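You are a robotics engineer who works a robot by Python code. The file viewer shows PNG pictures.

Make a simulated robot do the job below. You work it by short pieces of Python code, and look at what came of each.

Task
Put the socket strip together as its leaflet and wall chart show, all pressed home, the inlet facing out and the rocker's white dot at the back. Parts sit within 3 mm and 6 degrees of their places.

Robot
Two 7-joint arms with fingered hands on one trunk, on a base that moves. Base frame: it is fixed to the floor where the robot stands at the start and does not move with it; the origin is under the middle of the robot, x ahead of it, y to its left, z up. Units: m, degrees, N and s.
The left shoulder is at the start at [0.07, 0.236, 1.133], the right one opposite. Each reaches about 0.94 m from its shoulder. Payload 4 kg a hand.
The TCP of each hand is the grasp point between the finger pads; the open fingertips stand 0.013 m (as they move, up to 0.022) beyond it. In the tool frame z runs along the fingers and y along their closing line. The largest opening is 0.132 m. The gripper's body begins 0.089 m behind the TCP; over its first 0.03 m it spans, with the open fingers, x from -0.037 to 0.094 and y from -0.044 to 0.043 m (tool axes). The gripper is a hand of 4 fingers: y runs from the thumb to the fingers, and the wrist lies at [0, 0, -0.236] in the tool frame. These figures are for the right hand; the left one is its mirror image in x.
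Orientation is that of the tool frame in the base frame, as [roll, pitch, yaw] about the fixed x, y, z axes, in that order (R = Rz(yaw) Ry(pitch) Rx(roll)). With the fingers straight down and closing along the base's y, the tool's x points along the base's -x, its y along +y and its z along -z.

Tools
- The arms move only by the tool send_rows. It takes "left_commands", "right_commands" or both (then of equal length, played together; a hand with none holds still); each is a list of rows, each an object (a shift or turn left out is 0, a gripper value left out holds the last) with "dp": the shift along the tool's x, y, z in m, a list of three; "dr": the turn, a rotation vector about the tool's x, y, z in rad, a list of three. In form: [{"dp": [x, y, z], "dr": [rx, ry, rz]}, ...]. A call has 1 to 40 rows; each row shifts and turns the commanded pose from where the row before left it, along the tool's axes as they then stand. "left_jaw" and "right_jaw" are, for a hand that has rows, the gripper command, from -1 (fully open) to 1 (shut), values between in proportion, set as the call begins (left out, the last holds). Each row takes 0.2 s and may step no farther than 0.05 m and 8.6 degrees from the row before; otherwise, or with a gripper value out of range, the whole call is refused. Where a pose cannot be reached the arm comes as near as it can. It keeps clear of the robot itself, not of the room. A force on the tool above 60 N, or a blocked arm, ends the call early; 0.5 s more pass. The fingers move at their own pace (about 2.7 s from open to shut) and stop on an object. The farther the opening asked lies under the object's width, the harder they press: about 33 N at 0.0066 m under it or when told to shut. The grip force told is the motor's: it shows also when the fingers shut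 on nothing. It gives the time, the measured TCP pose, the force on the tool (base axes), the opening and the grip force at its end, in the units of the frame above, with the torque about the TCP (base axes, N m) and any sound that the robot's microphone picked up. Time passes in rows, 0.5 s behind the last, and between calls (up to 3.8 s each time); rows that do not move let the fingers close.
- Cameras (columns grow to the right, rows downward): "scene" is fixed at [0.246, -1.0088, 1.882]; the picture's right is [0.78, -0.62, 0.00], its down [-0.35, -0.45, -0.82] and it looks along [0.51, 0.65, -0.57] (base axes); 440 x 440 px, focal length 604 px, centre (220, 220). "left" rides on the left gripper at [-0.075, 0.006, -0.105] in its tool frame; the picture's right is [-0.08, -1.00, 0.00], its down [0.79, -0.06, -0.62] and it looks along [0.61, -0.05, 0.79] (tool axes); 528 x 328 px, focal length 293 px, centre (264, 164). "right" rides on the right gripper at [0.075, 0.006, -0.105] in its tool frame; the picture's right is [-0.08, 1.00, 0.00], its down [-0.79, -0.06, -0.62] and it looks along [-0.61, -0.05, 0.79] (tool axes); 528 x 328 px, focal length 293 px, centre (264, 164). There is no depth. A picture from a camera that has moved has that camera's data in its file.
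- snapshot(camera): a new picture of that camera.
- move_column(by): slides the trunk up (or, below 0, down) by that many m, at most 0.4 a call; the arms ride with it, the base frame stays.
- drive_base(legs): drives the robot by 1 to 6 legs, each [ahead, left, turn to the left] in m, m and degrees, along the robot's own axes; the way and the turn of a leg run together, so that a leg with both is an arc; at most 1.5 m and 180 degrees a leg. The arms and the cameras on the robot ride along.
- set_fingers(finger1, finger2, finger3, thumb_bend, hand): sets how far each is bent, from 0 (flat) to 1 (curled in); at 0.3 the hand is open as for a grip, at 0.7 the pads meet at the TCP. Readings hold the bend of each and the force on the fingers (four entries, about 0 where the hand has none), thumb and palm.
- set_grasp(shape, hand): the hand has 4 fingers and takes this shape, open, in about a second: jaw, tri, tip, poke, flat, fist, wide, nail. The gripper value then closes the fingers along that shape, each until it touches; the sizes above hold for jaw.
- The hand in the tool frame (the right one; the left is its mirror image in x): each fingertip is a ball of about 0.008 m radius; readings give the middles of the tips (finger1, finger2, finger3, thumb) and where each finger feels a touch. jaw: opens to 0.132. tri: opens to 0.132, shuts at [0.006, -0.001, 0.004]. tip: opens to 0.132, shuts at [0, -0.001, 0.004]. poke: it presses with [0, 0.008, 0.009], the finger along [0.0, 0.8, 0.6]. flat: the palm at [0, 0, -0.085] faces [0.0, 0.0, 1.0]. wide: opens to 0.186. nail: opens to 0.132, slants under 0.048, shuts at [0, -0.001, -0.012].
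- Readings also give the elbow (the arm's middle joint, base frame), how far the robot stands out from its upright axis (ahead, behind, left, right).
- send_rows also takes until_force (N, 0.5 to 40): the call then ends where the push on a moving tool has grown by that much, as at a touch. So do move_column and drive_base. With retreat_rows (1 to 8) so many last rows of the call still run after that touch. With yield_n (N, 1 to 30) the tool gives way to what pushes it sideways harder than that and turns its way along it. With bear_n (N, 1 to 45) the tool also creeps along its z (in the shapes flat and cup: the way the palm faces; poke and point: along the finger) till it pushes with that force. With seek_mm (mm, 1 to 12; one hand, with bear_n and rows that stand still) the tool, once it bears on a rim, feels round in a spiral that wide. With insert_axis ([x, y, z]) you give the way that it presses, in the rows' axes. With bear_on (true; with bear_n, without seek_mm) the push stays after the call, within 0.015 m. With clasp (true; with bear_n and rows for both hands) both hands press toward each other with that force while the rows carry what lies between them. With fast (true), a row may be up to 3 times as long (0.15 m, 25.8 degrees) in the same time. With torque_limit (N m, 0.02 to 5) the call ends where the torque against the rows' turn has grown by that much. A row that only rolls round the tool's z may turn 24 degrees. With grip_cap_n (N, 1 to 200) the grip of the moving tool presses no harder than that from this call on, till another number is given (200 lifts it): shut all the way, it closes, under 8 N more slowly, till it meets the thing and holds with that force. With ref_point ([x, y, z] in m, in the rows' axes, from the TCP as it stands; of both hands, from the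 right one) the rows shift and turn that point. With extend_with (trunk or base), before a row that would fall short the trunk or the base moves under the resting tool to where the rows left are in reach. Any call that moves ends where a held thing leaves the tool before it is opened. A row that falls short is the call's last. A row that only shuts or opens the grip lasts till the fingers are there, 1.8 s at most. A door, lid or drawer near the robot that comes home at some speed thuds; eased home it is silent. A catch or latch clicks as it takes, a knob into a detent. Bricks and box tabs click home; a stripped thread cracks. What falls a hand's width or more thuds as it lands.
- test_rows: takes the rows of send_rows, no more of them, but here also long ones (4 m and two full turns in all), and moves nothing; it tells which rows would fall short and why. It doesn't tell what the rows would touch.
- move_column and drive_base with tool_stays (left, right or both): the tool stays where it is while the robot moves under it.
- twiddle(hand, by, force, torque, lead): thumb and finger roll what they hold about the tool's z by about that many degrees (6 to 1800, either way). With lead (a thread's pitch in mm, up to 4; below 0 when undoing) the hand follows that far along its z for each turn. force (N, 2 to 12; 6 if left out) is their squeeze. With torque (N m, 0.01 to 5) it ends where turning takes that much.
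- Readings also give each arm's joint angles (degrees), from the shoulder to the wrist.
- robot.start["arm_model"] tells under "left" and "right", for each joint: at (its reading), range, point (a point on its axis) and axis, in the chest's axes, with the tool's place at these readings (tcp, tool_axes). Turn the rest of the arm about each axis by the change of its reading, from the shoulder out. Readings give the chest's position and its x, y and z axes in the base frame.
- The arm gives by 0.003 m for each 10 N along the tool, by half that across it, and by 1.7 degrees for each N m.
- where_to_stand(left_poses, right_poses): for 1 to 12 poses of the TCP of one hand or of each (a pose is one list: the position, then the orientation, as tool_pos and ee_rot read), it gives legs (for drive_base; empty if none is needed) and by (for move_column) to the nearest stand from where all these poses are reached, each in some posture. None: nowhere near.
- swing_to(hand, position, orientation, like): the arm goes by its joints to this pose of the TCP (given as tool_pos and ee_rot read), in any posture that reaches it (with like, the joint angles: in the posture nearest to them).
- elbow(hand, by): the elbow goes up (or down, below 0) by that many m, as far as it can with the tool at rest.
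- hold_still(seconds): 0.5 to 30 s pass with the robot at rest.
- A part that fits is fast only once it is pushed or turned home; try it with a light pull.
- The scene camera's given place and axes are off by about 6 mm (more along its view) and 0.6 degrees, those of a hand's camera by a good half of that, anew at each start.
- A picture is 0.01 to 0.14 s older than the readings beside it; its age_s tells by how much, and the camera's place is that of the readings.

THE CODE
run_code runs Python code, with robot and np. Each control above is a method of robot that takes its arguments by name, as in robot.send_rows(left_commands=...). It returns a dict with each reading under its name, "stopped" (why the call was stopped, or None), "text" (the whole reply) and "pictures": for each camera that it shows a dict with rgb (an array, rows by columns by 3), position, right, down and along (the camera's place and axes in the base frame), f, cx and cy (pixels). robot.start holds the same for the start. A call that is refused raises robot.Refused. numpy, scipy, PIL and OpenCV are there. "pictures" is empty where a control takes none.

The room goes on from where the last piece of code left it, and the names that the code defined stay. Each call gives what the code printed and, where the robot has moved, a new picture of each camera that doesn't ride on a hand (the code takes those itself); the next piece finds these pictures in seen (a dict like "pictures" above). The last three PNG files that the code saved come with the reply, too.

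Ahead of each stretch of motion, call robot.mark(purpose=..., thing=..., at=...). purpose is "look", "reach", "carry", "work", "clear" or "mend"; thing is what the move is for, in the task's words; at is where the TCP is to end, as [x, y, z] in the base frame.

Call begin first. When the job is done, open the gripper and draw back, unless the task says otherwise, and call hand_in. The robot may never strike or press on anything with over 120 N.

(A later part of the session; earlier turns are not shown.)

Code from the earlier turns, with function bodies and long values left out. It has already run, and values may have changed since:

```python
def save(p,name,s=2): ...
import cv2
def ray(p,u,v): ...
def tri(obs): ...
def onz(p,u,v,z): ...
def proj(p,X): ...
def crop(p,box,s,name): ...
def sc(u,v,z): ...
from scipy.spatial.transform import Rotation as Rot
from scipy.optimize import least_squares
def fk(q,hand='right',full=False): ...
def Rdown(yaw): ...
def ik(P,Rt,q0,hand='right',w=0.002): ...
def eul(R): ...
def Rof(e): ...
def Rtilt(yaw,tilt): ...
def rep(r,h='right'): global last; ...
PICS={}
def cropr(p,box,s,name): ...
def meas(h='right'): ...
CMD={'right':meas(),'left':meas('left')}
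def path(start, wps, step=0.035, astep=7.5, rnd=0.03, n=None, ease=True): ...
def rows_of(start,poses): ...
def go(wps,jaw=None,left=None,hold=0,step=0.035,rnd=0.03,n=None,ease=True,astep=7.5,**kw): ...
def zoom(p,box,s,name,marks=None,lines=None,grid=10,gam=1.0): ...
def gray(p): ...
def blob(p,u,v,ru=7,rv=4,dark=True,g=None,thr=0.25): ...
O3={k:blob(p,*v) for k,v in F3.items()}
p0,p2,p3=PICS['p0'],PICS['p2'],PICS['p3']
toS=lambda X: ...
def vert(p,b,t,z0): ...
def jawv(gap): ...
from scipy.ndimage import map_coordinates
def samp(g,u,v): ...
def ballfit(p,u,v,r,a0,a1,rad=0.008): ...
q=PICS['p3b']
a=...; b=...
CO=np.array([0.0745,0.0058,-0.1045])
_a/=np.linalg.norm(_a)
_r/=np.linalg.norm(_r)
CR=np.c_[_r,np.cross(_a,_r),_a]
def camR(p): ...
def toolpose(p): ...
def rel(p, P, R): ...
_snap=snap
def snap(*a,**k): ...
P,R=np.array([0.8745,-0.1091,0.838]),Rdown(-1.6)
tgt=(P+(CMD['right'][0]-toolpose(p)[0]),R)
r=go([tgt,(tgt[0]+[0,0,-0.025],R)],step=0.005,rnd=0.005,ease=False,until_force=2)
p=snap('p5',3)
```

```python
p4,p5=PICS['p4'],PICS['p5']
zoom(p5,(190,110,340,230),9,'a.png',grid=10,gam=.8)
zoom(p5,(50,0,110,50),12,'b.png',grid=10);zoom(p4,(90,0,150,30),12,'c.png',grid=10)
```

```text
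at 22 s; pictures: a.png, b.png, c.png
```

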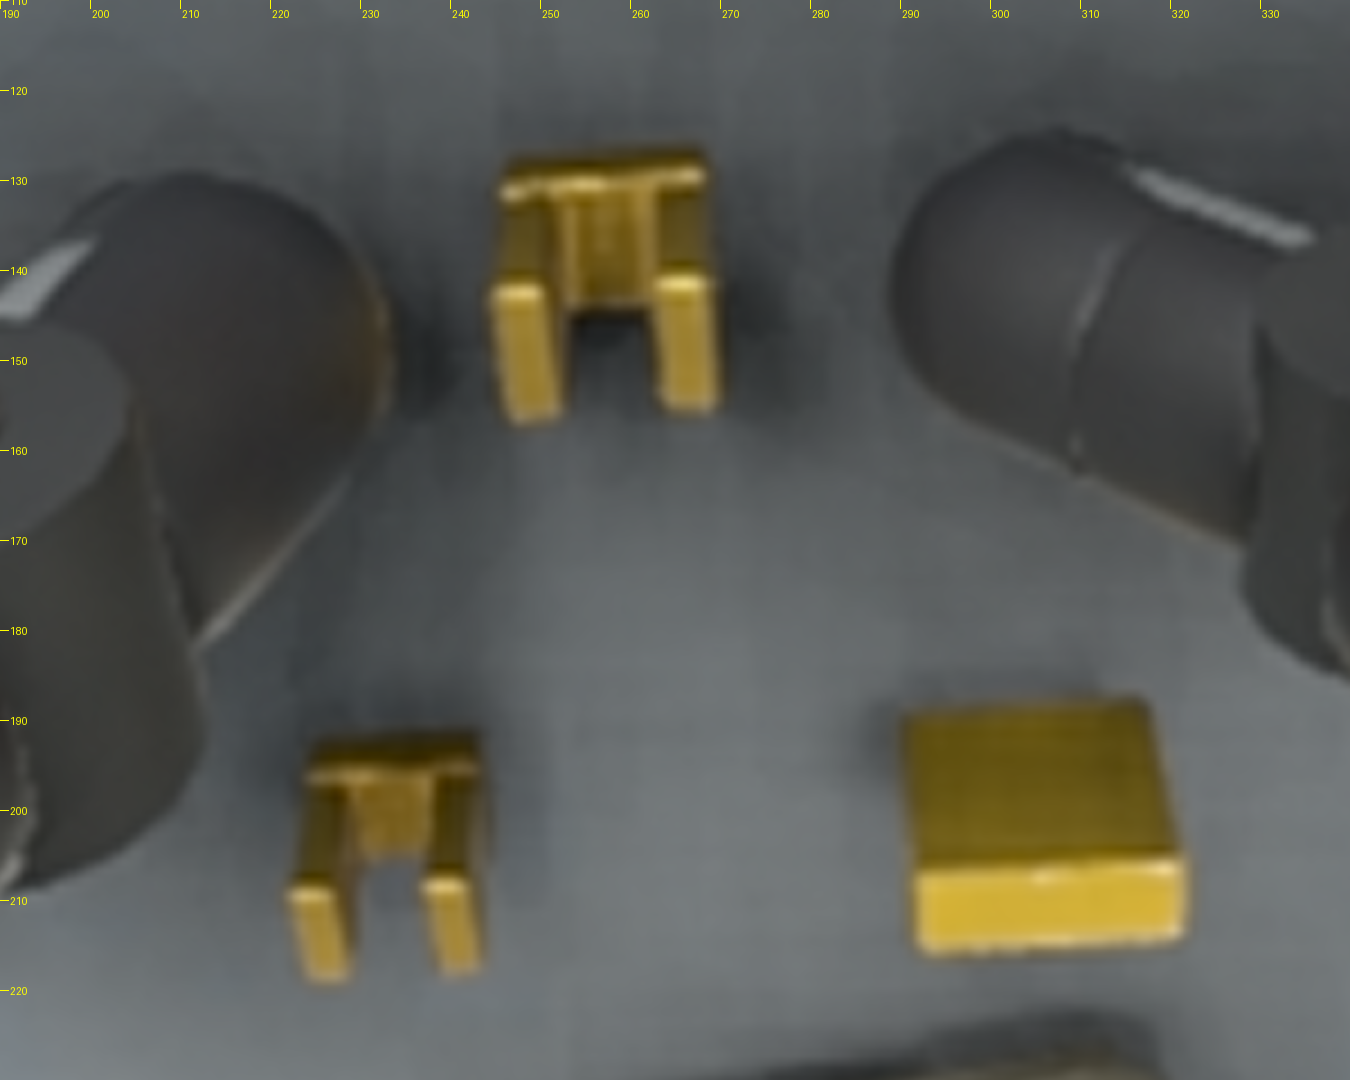

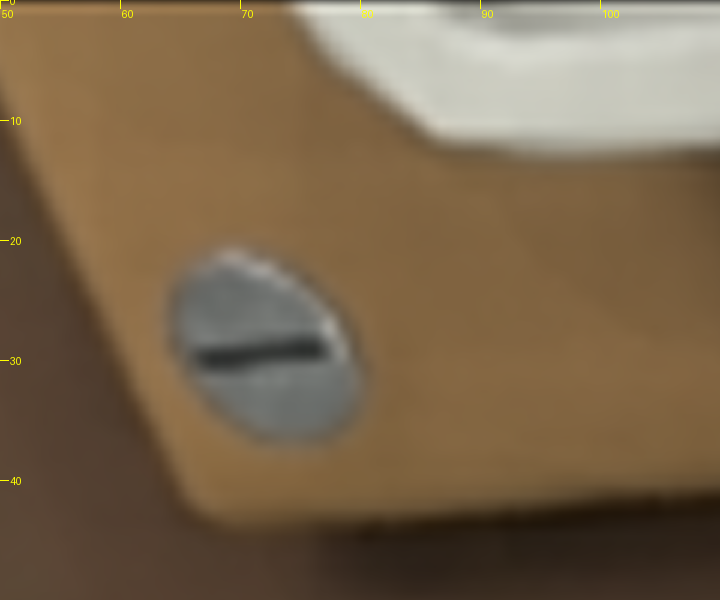

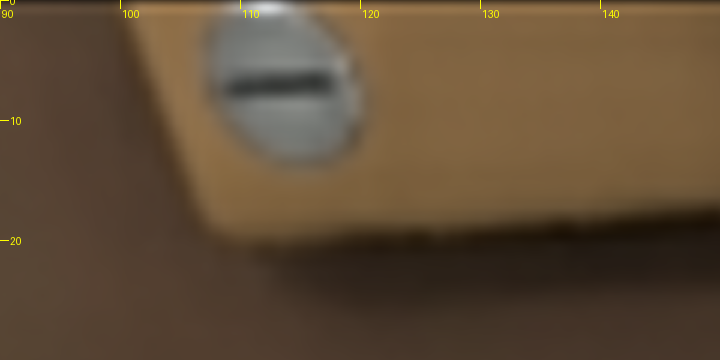

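```python
OBS=[] # (pic, point, u, v, sigma)
def ob(n,k,uv,s=0.3): OBS.append((n,k,float(uv[0]),float(uv[1]),s))
def obb(n,k,u,v,ru=4,rv=3,s=0.15): ob(n,k,blob(PICS[n],u,v,ru,rv),s)
for k,v in O3.items(): ob('p3',k,v,0.15)
ob('p3','screw',(94.4,121.5),.4);ob('p4','screw',(113.2,7.05));ob('p5','screw',(71.7,29.3))
obb('p2','fp2a',247.8,111.7);obb('p3','fp2a',217,236.5);obb('p4','fp2a',294.5,216.3,6,4);obb('p5','fp2a',290,253.5,6,4)
obb('p2','fp2b',253.5,125.5);obb('p3','fp2b',223.6,247.2);obb('p4','fp2b',301,233,6,4);obb('p5','fp2b',297.5,270,6,4)
obb('p2','fp1a',375.5,95);obb('p3','fp1a',344.3,224.3);obb('p2','fp1b',371.5,110.7);obb('p3','fp1b',342.2,236.3)
obb('p2','covh',354,164.3,7,5,.3);obb('p3','covh',329,281,7,5,.3)
obb('p2','fp3b',115.7,134);obb('p5','fp3b',54,289,6,4)
for k,l in {'c2L':[(219.4,33.3),(183.2,179),(261.7,113.7),(248.4,149.3)],'c2R':[(228.9,33),(192.5,178.7),(277.2,112.8),(266.2,148.2)],'c2base':[(224.5,23.7),(190,167.5),(268.7,95.9),(257.4,126.9)],
 'c1L':[(208.8,78.3),(175.2,211.5),(239,175.2),(225.5,213.8)],'c1R':[(217.2,78),(183.6,211.3),(252,174.8),(240.2,212.7)],
 'c4L':[(162.4,37),(127.6,182),(167.4,119.8),None],'c4R':[(171.7,36.5),(137.2,181.7),(182.3,118.8),None],
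 'fuseT':[(253.8,76.3),(220,211.3),None,(306.6,210.5)],'fuseB':[(253.5,66.8),(221,198.3),None,(304,188.1)]}.items():
    for n,uv in zip(['p2','p3','p4','p5'],l):
        if uv: ob(n,k,uv,.35)
SH={'varA':(-13.1,-145.5),'varB':(-13.1,-137.5),'rkF':(-8,-114.4),'rkB':(8,-114.4),'fuA':(13.1,-145.5),'fuB':(13.1,-137.5),'plF':(-2.5,-88.2),'plB':(2.5,-88.2),'s3F':(-9.5,-50),'s3B':(9.5,-50),'s2F':(-9.5,0),'s2B':(9.5,0),'s1F':(-9.5,50),'s1B':(9.5,50)}
def priorpose(p):
    a,Ra=toolpose(p);return (a+p['tp'])/2,Rot.from_matrix([Ra,p['tR']]).mean().as_matrix()
def BA(verbose=True):
    names=sorted({o[0] for o in OBS});ks=sorted({o[1] for o in OBS if o[1] not in SH})
    X0=[tri([(PICS[o[0]],o[2],o[3]) for o in OBS if o[1]==k])[0] for k in ks]
    pri=[priorpose(PICS[n]) for n in names]
    def unpack(x):
        he=x[:6];sh=x[6:10];ps=x[10:10+6*len(names)].reshape(-1,6);X=x[10+6*len(names):].reshape(-1,3)
        Rs=Rot.from_euler('z',sh[3]).as_matrix();P={k:X[i] for i,k in enumerate(ks)}
        P.update({k:sh[:3]+Rs@np.array([v[0],v[1],0])/1000 for k,v in SH.items()})
        C={}
        for i,n in enumerate(names):
            R=Rot.from_rotvec(ps[i,3:]).as_matrix()@pri[i][1];t=pri[i][0]+ps[i,:3]
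            C[n]=(t+R@(CO+he[:3]),R@Rot.from_rotvec(he[3:]).as_matrix()@CR,t,R)
        return he,sh,ps,P,C
    def f(x):
        he,sh,ps,P,C=unpack(x);r=[]
        for n,k,u,v,s in OBS:
            d=C[n][1].T@(P[k]-C[n][0]);r+=[(264+292.6*d[0]/d[2]-u)/s,(164+292.6*d[1]/d[2]-v)/s]
        r+=[(np.linalg.norm(P['fp2a']-P['fp2b'])-.019)/.0001,(P['fp2a'][2]-P['fp2b'][2])/.0001,(P['fp2a'][2]-P['fp1a'][2])/.0001,(P['fp2a'][2]-P['fp1b'][2])/.0001,(P['c1L'][2]+P['c1R'][2]-P['c2L'][2]-P['c2R'][2])/.0002]
        return np.r_[r,he[:3]/.002,he[3:]/np.radians(.25),(ps[:,:3]/.0005).ravel(),(ps[:,3:]/np.radians(.1)).ravel()]
    x0=np.r_[np.zeros(6),0.7897,0.0074,0.809,np.radians(-1.3),np.zeros(6*len(names)),np.ravel(X0)]
    s=least_squares(f,x0,x_scale=0.001);he,sh,ps,P,C=unpack(s.x)
    if verbose:
        print('rms',np.sqrt(np.mean(s.fun[:2*len(OBS)]**2)),'he mm',he[:3]*1000,'deg',np.degrees(he[3:]),'shell',sh[:3],np.degrees(sh[3]))
        for i,n in enumerate(names): print(n,(ps[i,:3]*1000).round(2),np.degrees(ps[i,3:]).round(2),'tool',C[n][2],'cam',C[n][0])
        for k in ks: print(k,P[k])
    return he,sh,P,C
he,sh,MP,CC=BA()
```

```text
rms 2.0705078129845567 he mm [-1.2639 -0.2986 -2.465 ] deg [0.0666 0.2202 0.0587] shell [0.7912 0.0064 0.8114] -1.3492085070067188
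p2 [-1.43  1.37  0.83] [-0.21  0.22 -0.86] tool [ 0.866  -0.0769  0.9877] cam [ 0.7821 -0.0696  1.0864]
p3 [ 1.02 -1.04  0.39] [ 0.12  0.18 -0.04] tool [ 0.7864 -0.0388  0.9117] cam [ 0.7131 -0.033   1.0187]
p4 [-0.31  0.45 -0.8 ] [ 0.03 -0.26  0.42] tool [ 0.8754 -0.115   0.8529] cam [ 0.802  -0.1081  0.9597]
p5 [ 0.71 -0.79 -0.43] [ 0.13 -0.1   0.44] tool [ 0.8741 -0.1095  0.8245] cam [ 0.8009 -0.1028  0.9314]
c1L [ 0.9104 -0.1336  0.8288]
c1R [ 0.9115 -0.1261  0.8278]
c2L [ 0.8714 -0.1163  0.8288]
c2R [ 0.8723 -0.1086  0.8278]
c2base [ 0.8678 -0.1123  0.817 ]
c4L [ 0.869  -0.1636  0.8309]
c4R [ 0.8696 -0.1561  0.8302]
covh [1.0381 0.0167 0.8307]
fp1a [0.9469 0.0285 0.824 ]
fp1b [0.9656 0.0277 0.824 ]
fp2a [ 0.9546 -0.1021  0.824 ]
fp2b [ 0.9731 -0.0982  0.8239]
fp3b [ 0.9603 -0.2486  0.8361]
fuseB [ 0.91   -0.0917  0.8142]
fuseT [ 0.9134 -0.0917  0.8275]
screw [ 0.8218 -0.1811  0.8077]
at 22 s; pictures: none, as the robot has not moved
```

```python
OBS=[o for o in OBS if o[1]!='fp3b']
he,sh,MP,CC=BA()
for n,k,u,v,s in OBS:
    d=CC[n][1].T@(MP[k]-CC[n][0]);e=np.array([264+292.6*d[0]/d[2]-u,164+292.6*d[1]/d[2]-v])
    if np.abs(e).max()>0.3: print(n,k,e)
```

```text
rms 0.506934973684858 he mm [ 0.1485  0.0275 -0.1232] deg [ 0.0397  0.1767 -0.0346] shell [0.7891 0.0078 0.8088] -1.2142900223781936
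p2 [-0.06  0.16 -0.17] [ 0.01 -0.   -0.06] tool [ 0.8673 -0.0781  0.9867] cam [ 0.7818 -0.072   1.0826]
p3 [0.01 0.11 0.09] [-0.    0.06 -0.03] tool [ 0.7853 -0.0376  0.9114] cam [ 0.7105 -0.0313  1.0158]
p4 [-0.07  0.32  0.07] [ 0.   -0.04  0.19] tool [ 0.8756 -0.1151  0.8537] cam [ 0.8013 -0.1076  0.9585]
p5 [ 0.12 -0.59  0.01] [-0.01  0.01 -0.1 ] tool [ 0.8735 -0.1093  0.8249] cam [ 0.7991 -0.1013  0.9296]
c1L [ 0.9143 -0.1346  0.8212]
c1R [ 0.9151 -0.1267  0.8205]
c2L [ 0.8737 -0.1165  0.8211]
c2R [ 0.8742 -0.1084  0.8207]
c2base [ 0.8698 -0.1122  0.8091]
c4L [ 0.8724 -0.1665  0.8216]
c4R [ 0.8729 -0.1585  0.821 ]
covh [1.0387 0.0194 0.8272]
fp1a [0.9483 0.0311 0.8185]
fp1b [0.9674 0.0304 0.8185]
fp2a [ 0.9579 -0.1017  0.8185]
fp2b [ 0.9765 -0.0978  0.8185]
fuseB [ 0.9126 -0.091   0.8076]
fuseT [ 0.9158 -0.0911  0.8218]
screw [ 0.8202 -0.1815  0.8039]
p3 c2L [0.1264 0.3666]
p4 c2R [-0.334  -0.1682]
p2 c2base [ 0.369  -0.2354]
p3 c2base [-0.1902 -0.3914]
p5 c2base [-0.0197  0.3104]
p3 c1L [0.1428 0.557 ]
p3 c1R [0.114  0.4015]
p3 c4R [-0.5876 -0.346 ]
at 22 s; pictures: none, as the robot has not moved
```

```python
Z0={'dp':[0,0,0],'dr':[0,0,0]}
r=rep(robot.send_rows(right_commands=[Z0]*5,bear_n=2));CMD['right']=meas()
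print('\n'.join(l for l in r['text'].split('\n') if not l.startswith('left')))
p=snap('p6',show=False);print(toolpose(p)[0]);zoom(p,(190,110,340,230),9,'a.png',grid=10,gam=.8)
```

```text
t 23.1 stop: None | pos [0.8739, -0.1084, 0.8243] [-179.8, 0.0, 178.6] F [0.7, -1.0, 1.4] T [-0.04, -0.01, 0.02] gap 0.0256 grip 0.0
time_s: 23.1
right_tool_pos: [0.8739, -0.1084, 0.8243]
right_ee_rot: [-179.8, 0.0, 178.6]
right_contact_force: [0.7, -1.0, 1.4]
right_mean force: [0.14, -0.52, 2.07]
right_ft_torque: [-0.04, -0.01, 0.02]
right_finger_gap: 0.0256
right_grip_force: 0.0
right_shape: tip
right_bend: [0.04, 0.62, 0.01, 0.62]
right_finger forces: [0.0, 0.0, 0.0, 0.0, 2.0, 0.0]
right_fingertips: [[0.0221, 0.098, -0.0082], [-0.0008, 0.021, 0.0052], [-0.0231, 0.1026, -0.0124], [0.0008, -0.0228, 0.0042]]
right_touch: [-, -, -, [-0.0011, -0.0255, 0.0157]]
right_joint angles: [98.4, 37.9, -124.2, 106.1, -60.5, -1.4, 67.7]
right_elbow: [0.7493, -0.3197, 1.2811]
right joints allow a turn about the tool's z of: [110.0, -240.0]
trunk travel left (down, up): [-0.735, 0.205]
robot x, y, heading: [0.384, 0.1053, 0.3]
stands out: [0.543, 0.288, 0.556, 0.51]
chest position: [0.3895, 0.1076, 1.2565]
chest axes: [[1.0, 0.0066, -0.0028], [-0.0066, 1.0, -0.0002], [0.0028, 0.0002, 1.0]]
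[ 0.8737 -0.1089  0.8252]
at 23 s; pictures: scene, a.png
```

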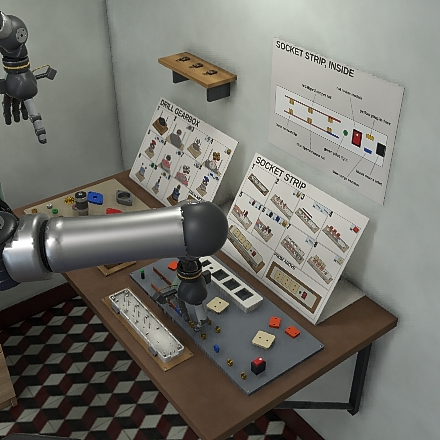

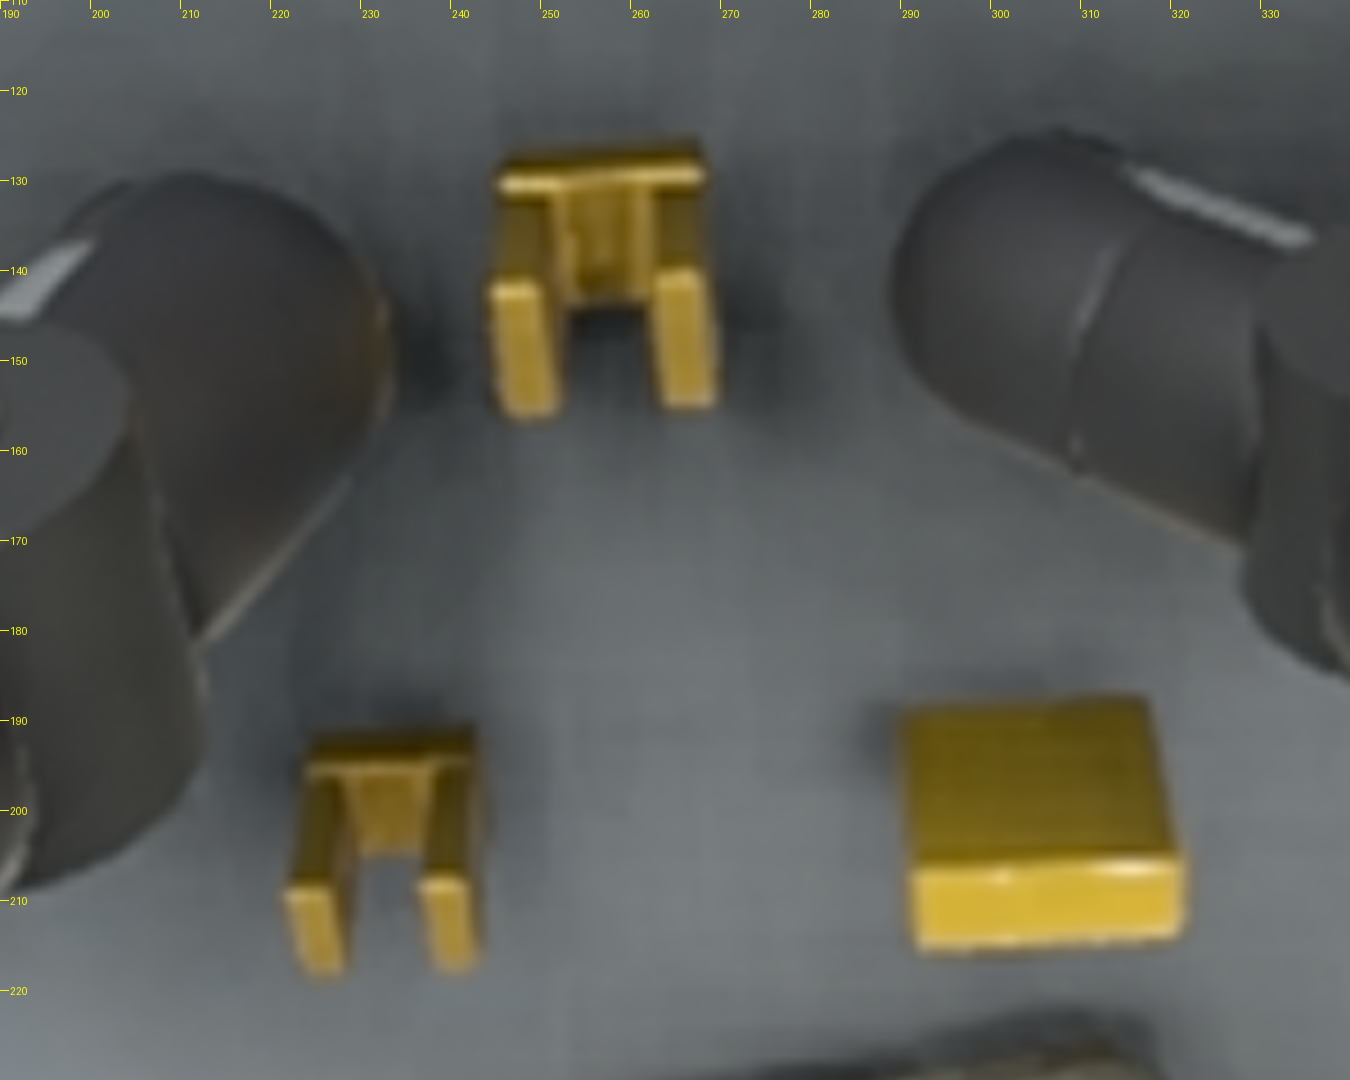

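```python
def info(r):
    print('\n'.join(l for l in r['text'].split('\n') if any(l.startswith(k) for k in ['right_touch','right_mean','right_finger f','right_fingertips','right_joint ang']) or not (l.startswith('left') or l.startswith('right') or l.split(':')[0] in ['time_s','trunk travel left (down, up)','robot x, y, heading','stands out','chest position','chest axes'])))
r=rep(robot.send_rows(right_commands=[{'dp':[0.0008,0,0]},Z0,Z0,Z0],right_jaw=1,bear_n=1.5,grip_cap_n=15));CMD['right']=meas();info(r)
p=snap('p7',show=False);print(toolpose(p)[0]);zoom(p,(190,110,340,230),9,'a.png',grid=10,gam=.8)
```

```text
t 26.4 stop: None | pos [0.873, -0.1085, 0.8239] [-179.9, 0.0, 178.6] F [-0.6, 0.4, 1.4] T [0.01, 0.02, -0.01] gap 0.0065 grip 15.2
right_mean force: [-0.18, 0.86, 1.62]
right_finger forces: [0.0, 14.6, 0.0, 0.0, 13.8, 0.0]
right_fingertips: [[0.0227, 0.0802, 0.0019], [0.0003, 0.0093, 0.0051], [-0.0233, 0.0788, 0.004], [0.0001, -0.0138, 0.0031]]
right_touch: [-, [-0.0001, 0.0046, 0.0048], -, [0.0003, -0.006, 0.0033]]
right_joint angles: [98.4, 38.1, -124.2, 106.2, -60.4, -1.5, 67.6]
[ 0.8734 -0.1085  0.8246]
at 26 s; pictures: scene, a.png
```

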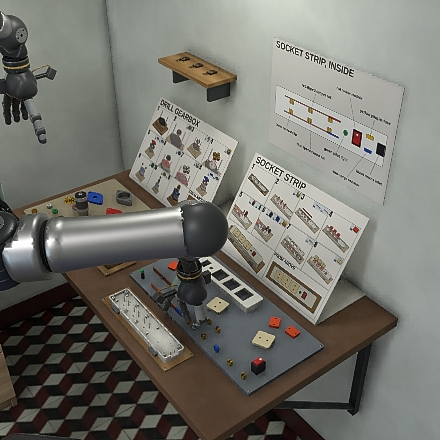

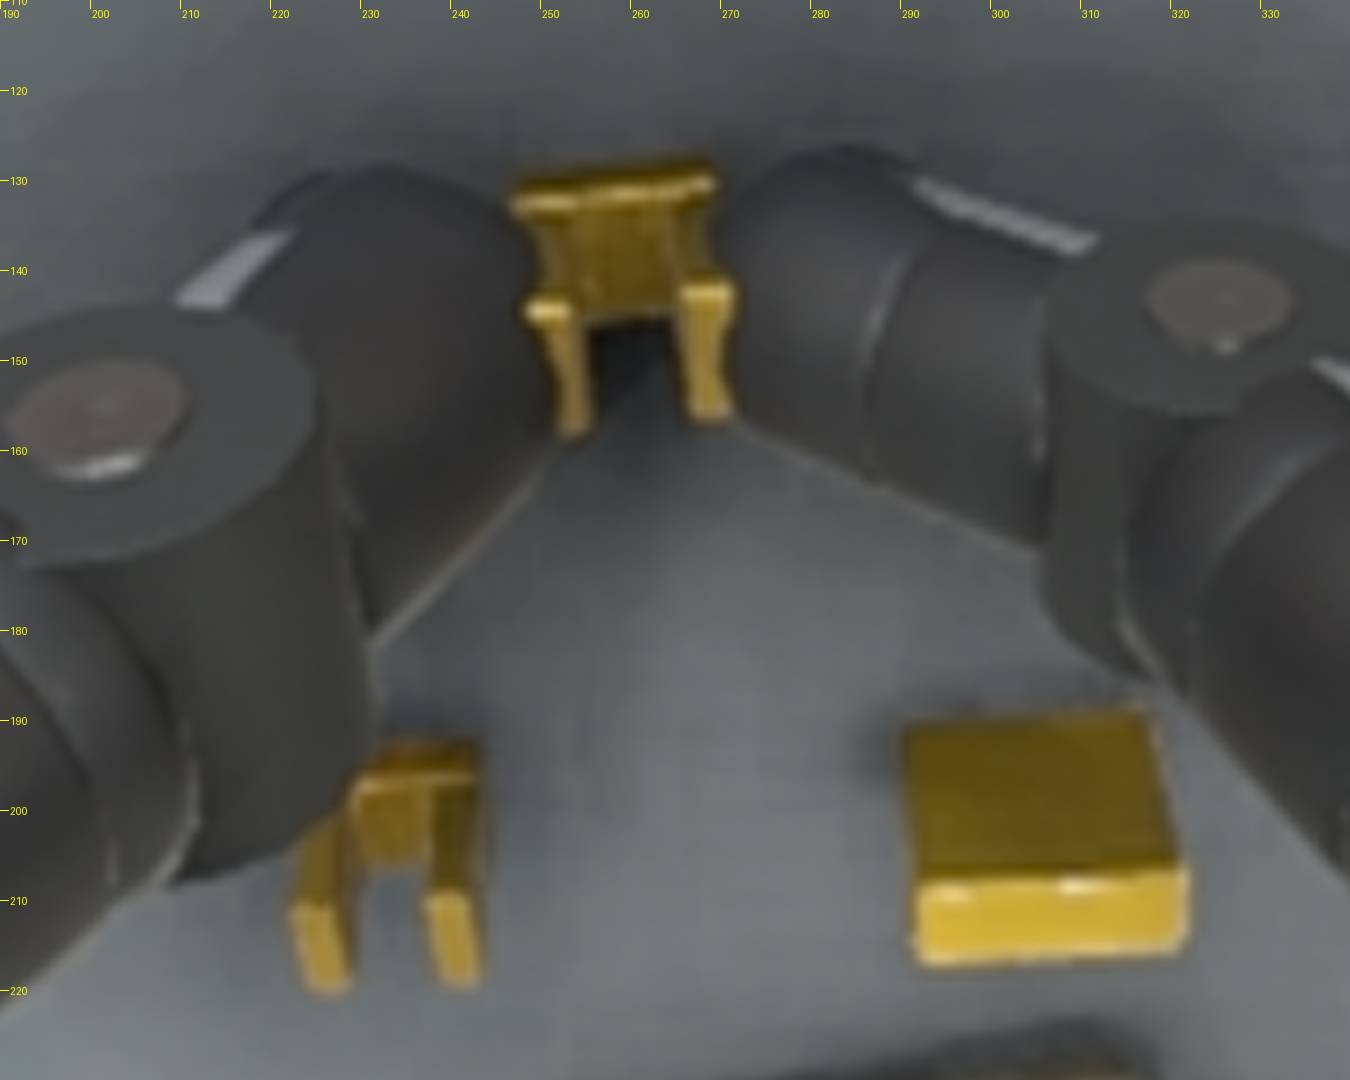

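```python
print(last['right_bend'])
r=rep(robot.set_fingers(finger1=0,finger3=0,hand='right'));info(r);print(r['right_bend'])
p=snap('p8',show=False);print(toolpose(p)[0]);zoom(p,(190,110,340,230),9,'a.png',grid=10,gam=.8)
```

```text
[0.24, 0.69, 0.26, 0.67]
t 27.4 stop: None | pos [0.873, -0.1085, 0.8239] [-179.9, 0.0, 178.6] F [0.4, 0.3, 1.3] T [0.05, 0.02, -0.02] gap 0.1004 grip 13.9
right_mean force: [-0.06, 0.5, 1.26]
right_finger forces: [0.0, 14.6, 0.0, 0.1, 13.7, 0.1]
right_fingertips: [[0.0234, 0.1001, -0.0098], [0.0003, 0.0093, 0.0051], [-0.0232, 0.0976, -0.0072], [0.0001, -0.0138, 0.0031]]
right_touch: [-, [0.0006, 0.0043, 0.0056], -, [-0.0005, -0.0053, 0.0044]]
right_joint angles: [98.4, 38.1, -124.2, 106.2, -60.4, -1.5, 67.6]
[0.04, 0.69, 0.05, 0.67]
[ 0.8734 -0.1085  0.8246]
at 27 s; pictures: scene, a.png
```

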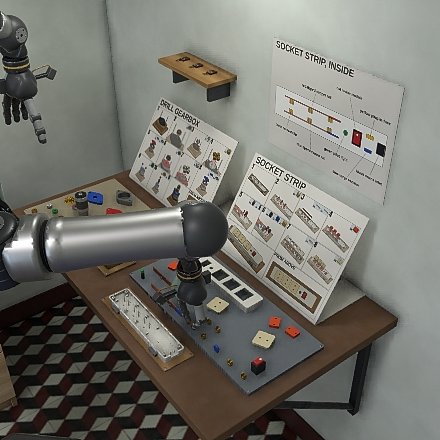

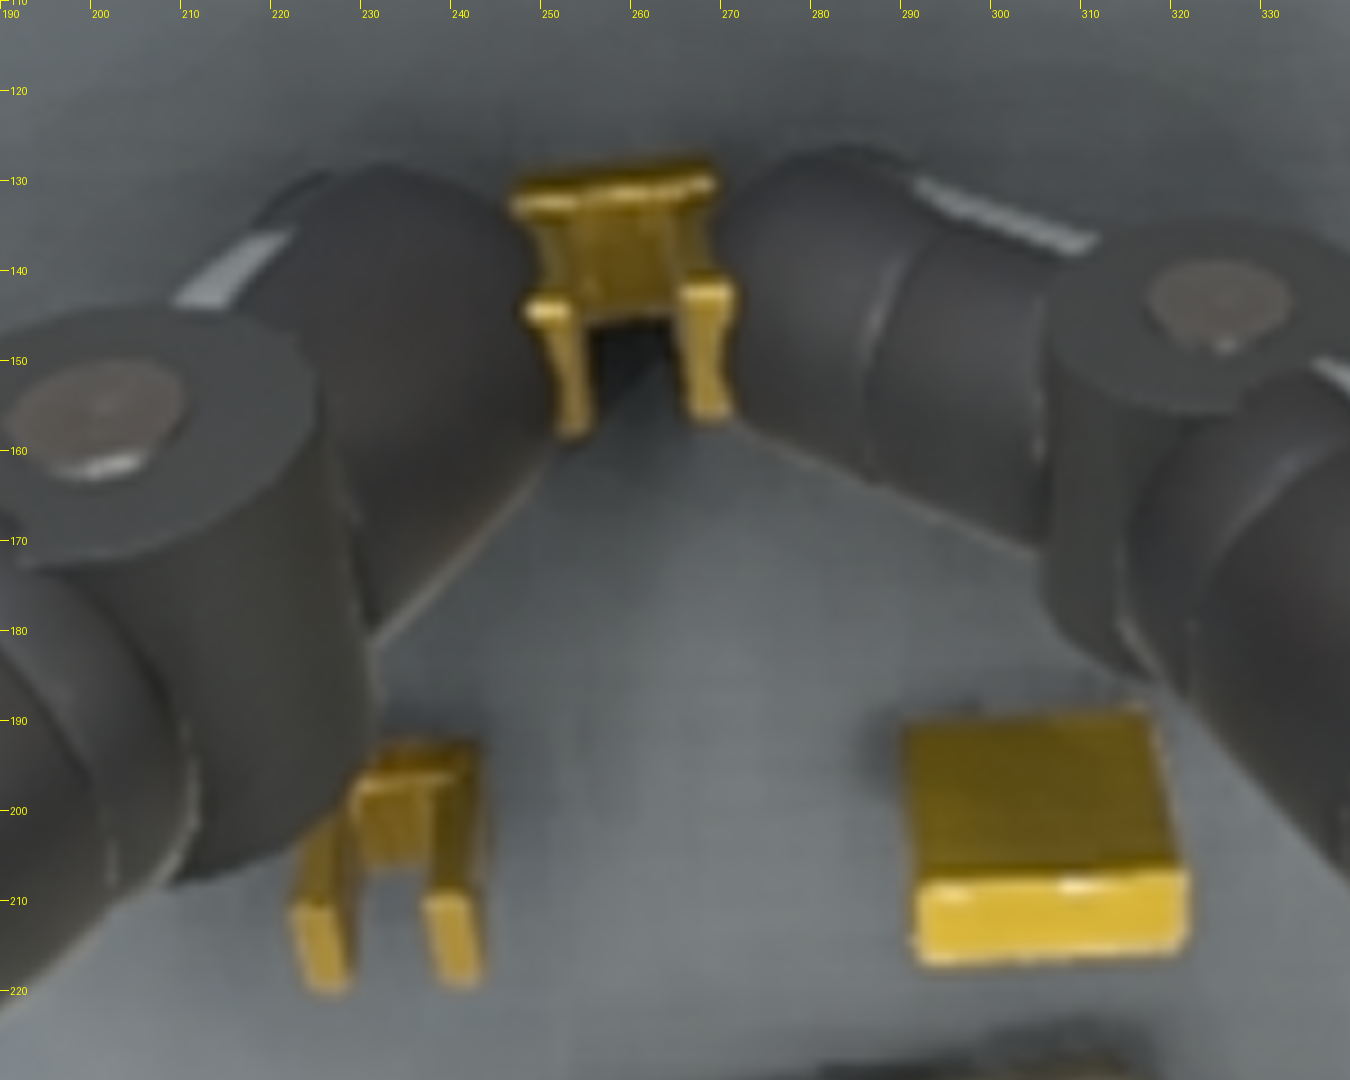

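```python
SO=np.array([0.7891,0.0078,0.8088]);SYAW=-1.25
RS=Rot.from_euler('z',SYAW,degrees=True).as_matrix()
def S2W(a,b,h=0): return SO+RS@np.array([a,b,h])/1000
robot.mark(purpose='carry',thing='brass contact clip',at=list(S2W(-10.2,-47.2,15.5)))
P0,R0_=CMD['right']
r=go([(P0+[0,0,0.010],R0_)],n=2,ease=False) if False else None
ps=[(P0+[0,0,0.003],R0_),(P0+[0,0,0.009],R0_)]
ps+=path(ps[-1],[(P0+[0,0,0.04],R0_),(S2W(-10.2,-47.2,56),Rdown(SYAW)),(S2W(-10.2,-47.2,44),Rdown(SYAW))],step=0.025,rnd=0.02)
def run(ps,jaw=None,**kw):
    a=dict(right_commands=rows_of(CMD['right'],ps))
    if jaw is not None:a['right_jaw']=float(jaw)
    r=rep(robot.send_rows(**a,**kw));m=meas()
    print('   meas-cmd mm',((m[0]-ps[-1][0])*1000).round(1),'deg',np.degrees(Rot.from_matrix(m[1]@ps[-1][1].T).as_rotvec()).round(2))
    CMD['right']=m if (r['stopped'] or 'bear_n' in kw or 'yield_n' in kw) else ps[-1]
    return r
r=run(ps);info(r)
p=snap('p9',3);print(toolpose(p)[0]);zoom(p,(190,70,340,190),9,'a.png',grid=10,gam=.8)
```

```text
t 30.0 stop: None | pos [0.7769, -0.0377, 0.8522] [-179.9, 0.0, 178.6] F [0.0, -0.5, 0.0] T [0.01, 0.01, -0.02] gap 0.1022 grip 13.5
   meas-cmd mm [-1.   1.5 -0.6] deg [-0.1   0.   -0.15]
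right_finger forces: [0.0, 13.5, 0.0, 0.0, 13.5, 0.1]
right_fingertips: [[0.0232, 0.1006, -0.0126], [0.0003, 0.0093, 0.0051], [-0.023, 0.0968, -0.0079], [0.0001, -0.0138, 0.0031]]
right_touch: [-, [0.0, 0.0047, 0.005], -, [-0.0003, -0.006, 0.0035]]
right_joint angles: [98.9, 32.8, -119.5, 125.0, -65.5, -7.5, 90.5]
[ 0.7772 -0.0379  0.8518]
at 30 s; pictures: scene, p9.png, a.png
```

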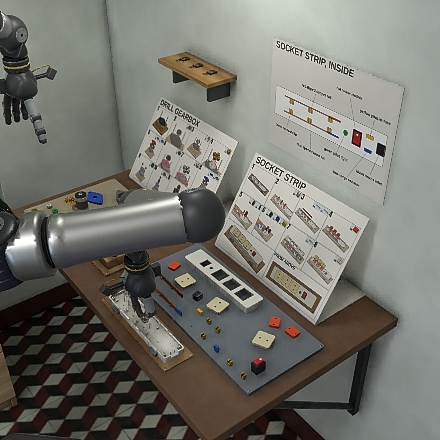

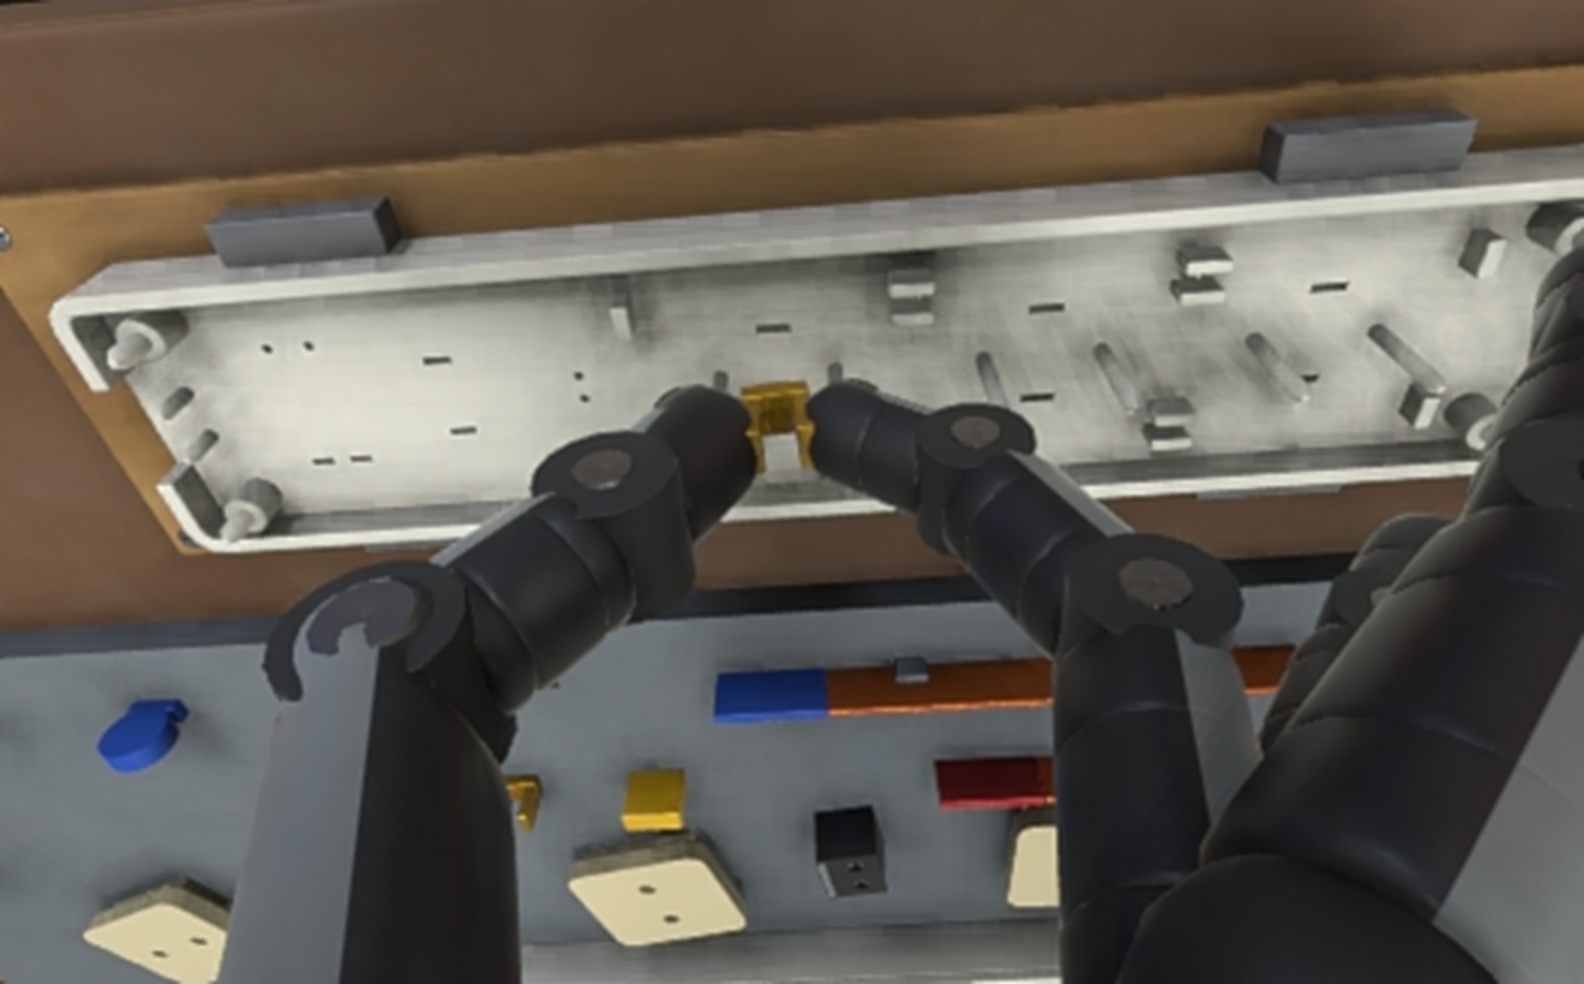

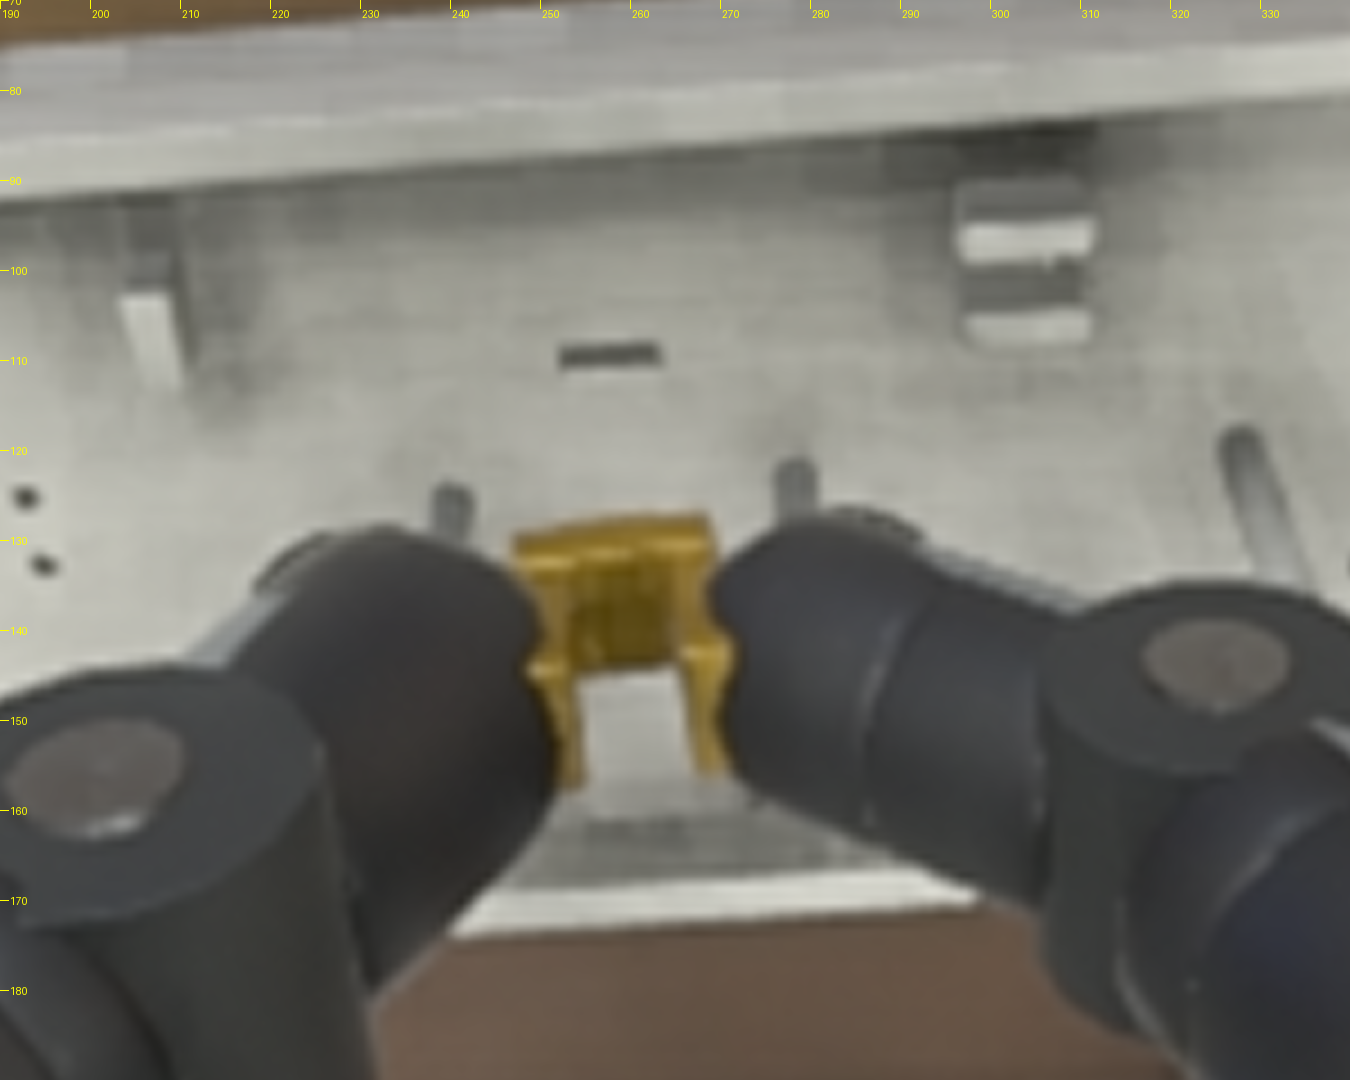

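```python
def camfrom(p,t,R):
    q=dict(p);q['position']=t+R@CO;C=R@CR;q['right'],q['down'],q['along']=C[:,0],C[:,1],C[:,2];return q
HE_R=Rot.from_rotvec(np.radians([0.04,0.18,-0.03])).as_matrix()
CRn=CR.copy();CRc=HE_R@CR
def cam_at(p,t,R):
    q=dict(p);q['position']=t+R@CO;C=R@CRc;q['right'],q['down'],q['along']=C[:,0],C[:,1],C[:,2];return q
def pnp(p,obs,sp=0.001,sr=0.15,verbose=True):
    t0,R0=priorpose(p);X=np.array([o[0] for o in obs]);U=np.array([o[1] for o in obs])
    def f(x):
        q=cam_at(p,t0+x[:3],Rot.from_rotvec(x[3:]).as_matrix()@R0)
        return np.r_[((proj(q,X)-U)/0.2).ravel(),x[:3]/sp,x[3:]/np.radians(sr)]
    s=least_squares(f,np.zeros(6),x_scale=0.001,loss='soft_l1');t,R=t0+s.x[:3],Rot.from_rotvec(s.x[3:]).as_matrix()@R0
    if verbose: print('pnp n',len(obs),'rms px',round(float(np.sqrt(np.mean((s.fun[:-6]*.2)**2))),2),'corr mm',(s.x[:3]*1000).round(2),'deg',np.degrees(s.x[3:]).round(2),'tool',t)
    p['T']=(t,R);p['q']=cam_at(p,t,R);return p['q']
def shellpnp(p,skip=(),keys=None,verbose=True):
    q=cam_at(p,*priorpose(p));g=gray(p)
    for it in range(2):
        obs=[];used=[]
        for k,v in SH.items():
            if k in skip or (keys and k not in keys): continue
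            X=S2W(*v);u,vv=proj(q,X);sc_=p['f']/((X-q['position'])@q['along'])/1000
            ru=(3.0 if k[:2] in('va','pl') else 3.9 if k[:2]=='fu' else 5.5)*sc_;rv=max(2.3*sc_,3)
            if it==0: ru+=1;rv+=(1 if k[:2]!='pl' else 0)
            if not(ru+4<u<528-ru-4 and rv+4<vv<328-rv-4): continue
            try: b=blob(p,u,vv,ru,rv)
            except Exception: continue
            w=g[int(round(b[1]-rv)):int(round(b[1]+rv)),int(round(b[0]-ru)):int(round(b[0]+ru))]
            if w.size==0 or not np.isfinite(b).all(): continue
            e=np.r_[w[0],w[-1],w[:,0],w[:,-1]]
            if e.min()<0.72*np.median(e) or w.min()>0.75*np.median(e) or np.median(e)<110 or np.linalg.norm(b-[u,vv])>(4 if it==0 else 1.0): continue
            obs.append((X,b));used.append(k)
        q=pnp(p,obs,verbose=verbose and it==1)
    if verbose: print('  used',used)
    return q
def W2S(X): return (RS.T@(np.array(X)-SO))*1000
p=PICS['p9'];q=shellpnp(p);print('tool in shell',W2S(p['T'][0]),eul(p['T'][1]))
q3=shellpnp(PICS['p3']);
p8=PICS['p8']
q8=pnp(p8,[(MP['fp2a'],blob(p8,290,254.5,6,4)),(MP['fp2b'],blob(p8,297.5,271,6,4)),(MP['screw'],blob(p8,72,30,8,3)),(MP['c1R'],(240.3,214.1)),(MP['fuseT'],(307,211.8))])
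B=onz(q8,258,128.2,0.8093);print(B)
t,R=p8['T'];clipT=R.T@(B+[0.004,0,0]-t);print('clip base centre in tool',clipT)
t,R=p['T'];print('clip in shell',W2S(t+R@clipT))
```

```text
pnp n 12 rms px 0.11 corr mm [ 0.84 -0.29 -0.9 ] deg [-0.04  0.03 -0.11] tool [ 0.7779 -0.0381  0.8511]
  used ['varA', 'varB', 'rkF', 'rkB', 'fuA', 'fuB', 'plF', 'plB', 's3F', 's2F', 's2B', 's1F']
tool in shell [-10.1954 -46.1494  42.2912] [-179.8262   -0.078   178.4393]
pnp n 14 rms px 0.07 corr mm [-0.15  0.17  0.12] deg [-0.03  0.03 -0.07] tool [ 0.7852 -0.0375  0.9114]
  used ['varA', 'varB', 'rkF', 'rkB', 'fuA', 'fuB', 'plF', 'plB', 's3F', 's3B', 's2F', 's2B', 's1F', 's1B']
pnp n 5 rms px 0.1 corr mm [-0.47 -0.78  0.41] deg [ 0.04 -0.02 -0.07] tool [ 0.8727 -0.1093  0.8246]
[ 0.8693 -0.112   0.8093]
clip base centre in tool [-0.0007 -0.0026  0.0153]
clip in shell [ -9.5534 -48.8422  26.9595]
at 30 s; pictures: none, as the robot has not moved
```

```python
def dS(a,b,h): return RS@np.array([a,b,h])/1000
P0,R0_=CMD['right']
R1=Rot.from_euler('z',0.25,degrees=True).as_matrix()@R0_
ps=[(P0+dS(0.05,-0.95,-4),R1)]+[(P0+dS(0.05,-0.95,-h),R1) for h in (9,14,18,21)]
r=run(ps,until_force=3);info(r)
p=snap('p10',show=False);q=shellpnp(p);t,R=p['T'];print('clip in shell',W2S(t+R@clipT),eul(R))
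zoom(p,(190,90,340,190),9,'a.png',grid=10,gam=.8,marks=[proj(q,S2W(-9.5,-50)),proj(q,S2W(-13.5,-55.5)),proj(q,S2W(-13.5,-44.5))])
```

```text
t 31.5 stop: stopped in row 5 (right hand): the force on the tool changed by as much as was asked; the commanded pose now lies on the row's line, as far along as the tool got | pos [0.7761, -0.0378, 0.8369] [-180.0, -0.3, 178.4] F [-3.4, -0.4, 0.7] T [0.0, 0.03, -0.02] gap 0.1021 grip 15.7
   meas-cmd mm [-1.8  2.3  5.1] deg [ 0.01  0.3  -0.6 ]
right_finger forces: [0.0, 14.6, 0.0, 0.1, 16.7, 0.0]
right_fingertips: [[0.0232, 0.1006, -0.0126], [0.0003, 0.0093, 0.0051], [-0.023, 0.0968, -0.0079], [0.0001, -0.0138, 0.0031]]
right_touch: [-, [-0.0004, 0.0051, 0.0052], -, [-0.0012, -0.0076, 0.0039]]
right_joint angles: [97.5, 32.4, -121.0, 123.6, -63.8, -9.0, 89.2]
stopped in row 5 (right hand): the force on the tool changed by as much as was asked; the commanded pose now lies on the row's line, as far along as the tool got
pnp n 9 rms px 0.15 corr mm [ 0.07 -1.06 -0.33] deg [-0.04  0.   -0.03] tool [ 0.7774 -0.0399  0.8364]
  used ['varA', 'varB', 'rkF', 'rkB', 'fuA', 'fuB', 'plF', 's2F', 's1F']
clip in shell [-10.0445 -50.5637  12.2893] [-179.9258   -0.2248  178.4913]
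at 32 s; pictures: scene, a.png
```

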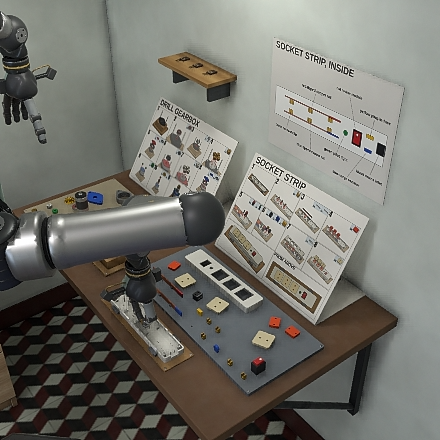

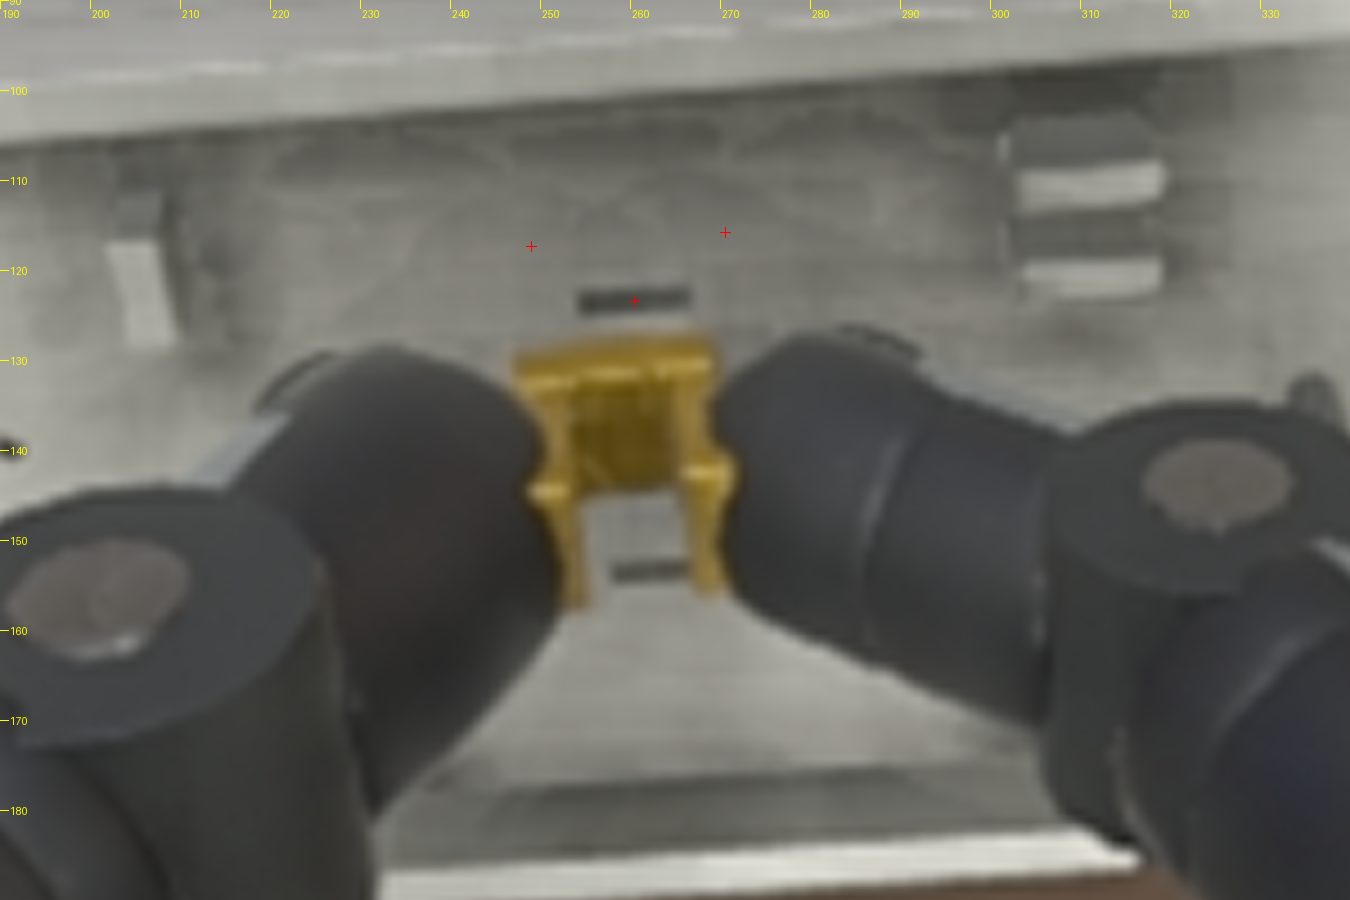

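```python
def about(pose,piv,rv,d):
    Rr=Rot.from_rotvec(np.radians(RS@np.array(rv,float))).as_matrix();return (piv+Rr@(pose[0]-piv)+d,Rr@pose[1])
piv=CMD['right'][0]+CMD['right'][1]@(clipT+[0,0,0.005])
ps=[about(CMD['right'],piv,np.array([1.5,-2,-2])*k,dS(0,0.9*k,-h)) for k,h in ((.5,0.3),(1,1.5),(1,3.5),(1,5))]
r=run(ps,until_force=5);info(r)
p=snap('p11',show=False);q=shellpnp(p);t,R=p['T'];print('clip in shell',W2S(t+R@clipT),'tip',W2S(t+R@(clipT+[0,-0.0003,0.005])),eul(R))
zoom(p,(190,90,340,190),9,'a.png',grid=10,gam=.8,marks=[proj(q,S2W(-9.5,-50)),proj(q,S2W(-13.5,-55.5)),proj(q,S2W(-13.5,-44.5))])
```

```text
t 32.7 stop: None | pos [0.7772, -0.0394, 0.8321] [178.4, 2.2, 176.5] F [-4.4, 0.4, 2.8] T [0.0, -0.01, -0.03] gap 0.1019 grip 16.0
   meas-cmd mm [ 1.7 -2.   0.2] deg [ 0.02 -0.54  0.12]
right_finger forces: [0.0, 15.3, 0.1, 0.1, 17.3, 0.0]
right_fingertips: [[0.0232, 0.1006, -0.0126], [0.0003, 0.0093, 0.0051], [-0.023, 0.0968, -0.0079], [0.0008, -0.0121, 0.0031]]
right_touch: [-, [0.0004, 0.0054, 0.0051], -, [-0.0015, -0.0081, 0.0032]]
right_joint angles: [96.6, 34.1, -121.3, 125.4, -62.3, -13.3, 90.6]
pnp n 8 rms px 0.11 corr mm [ 0.34 -0.46  0.19] deg [ 0.05 -0.   -0.  ] tool [ 0.7771 -0.0393  0.8328]
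  used ['varA', 'varB', 'rkF', 'rkB', 'fuA', 'fuB', 's2F', 's1F']
clip in shell [ -9.8156 -49.5594   8.6765] tip [ -9.6296 -49.7219   3.6736] [178.3436   2.1989 176.5815]
at 33 s; pictures: scene, a.png
```

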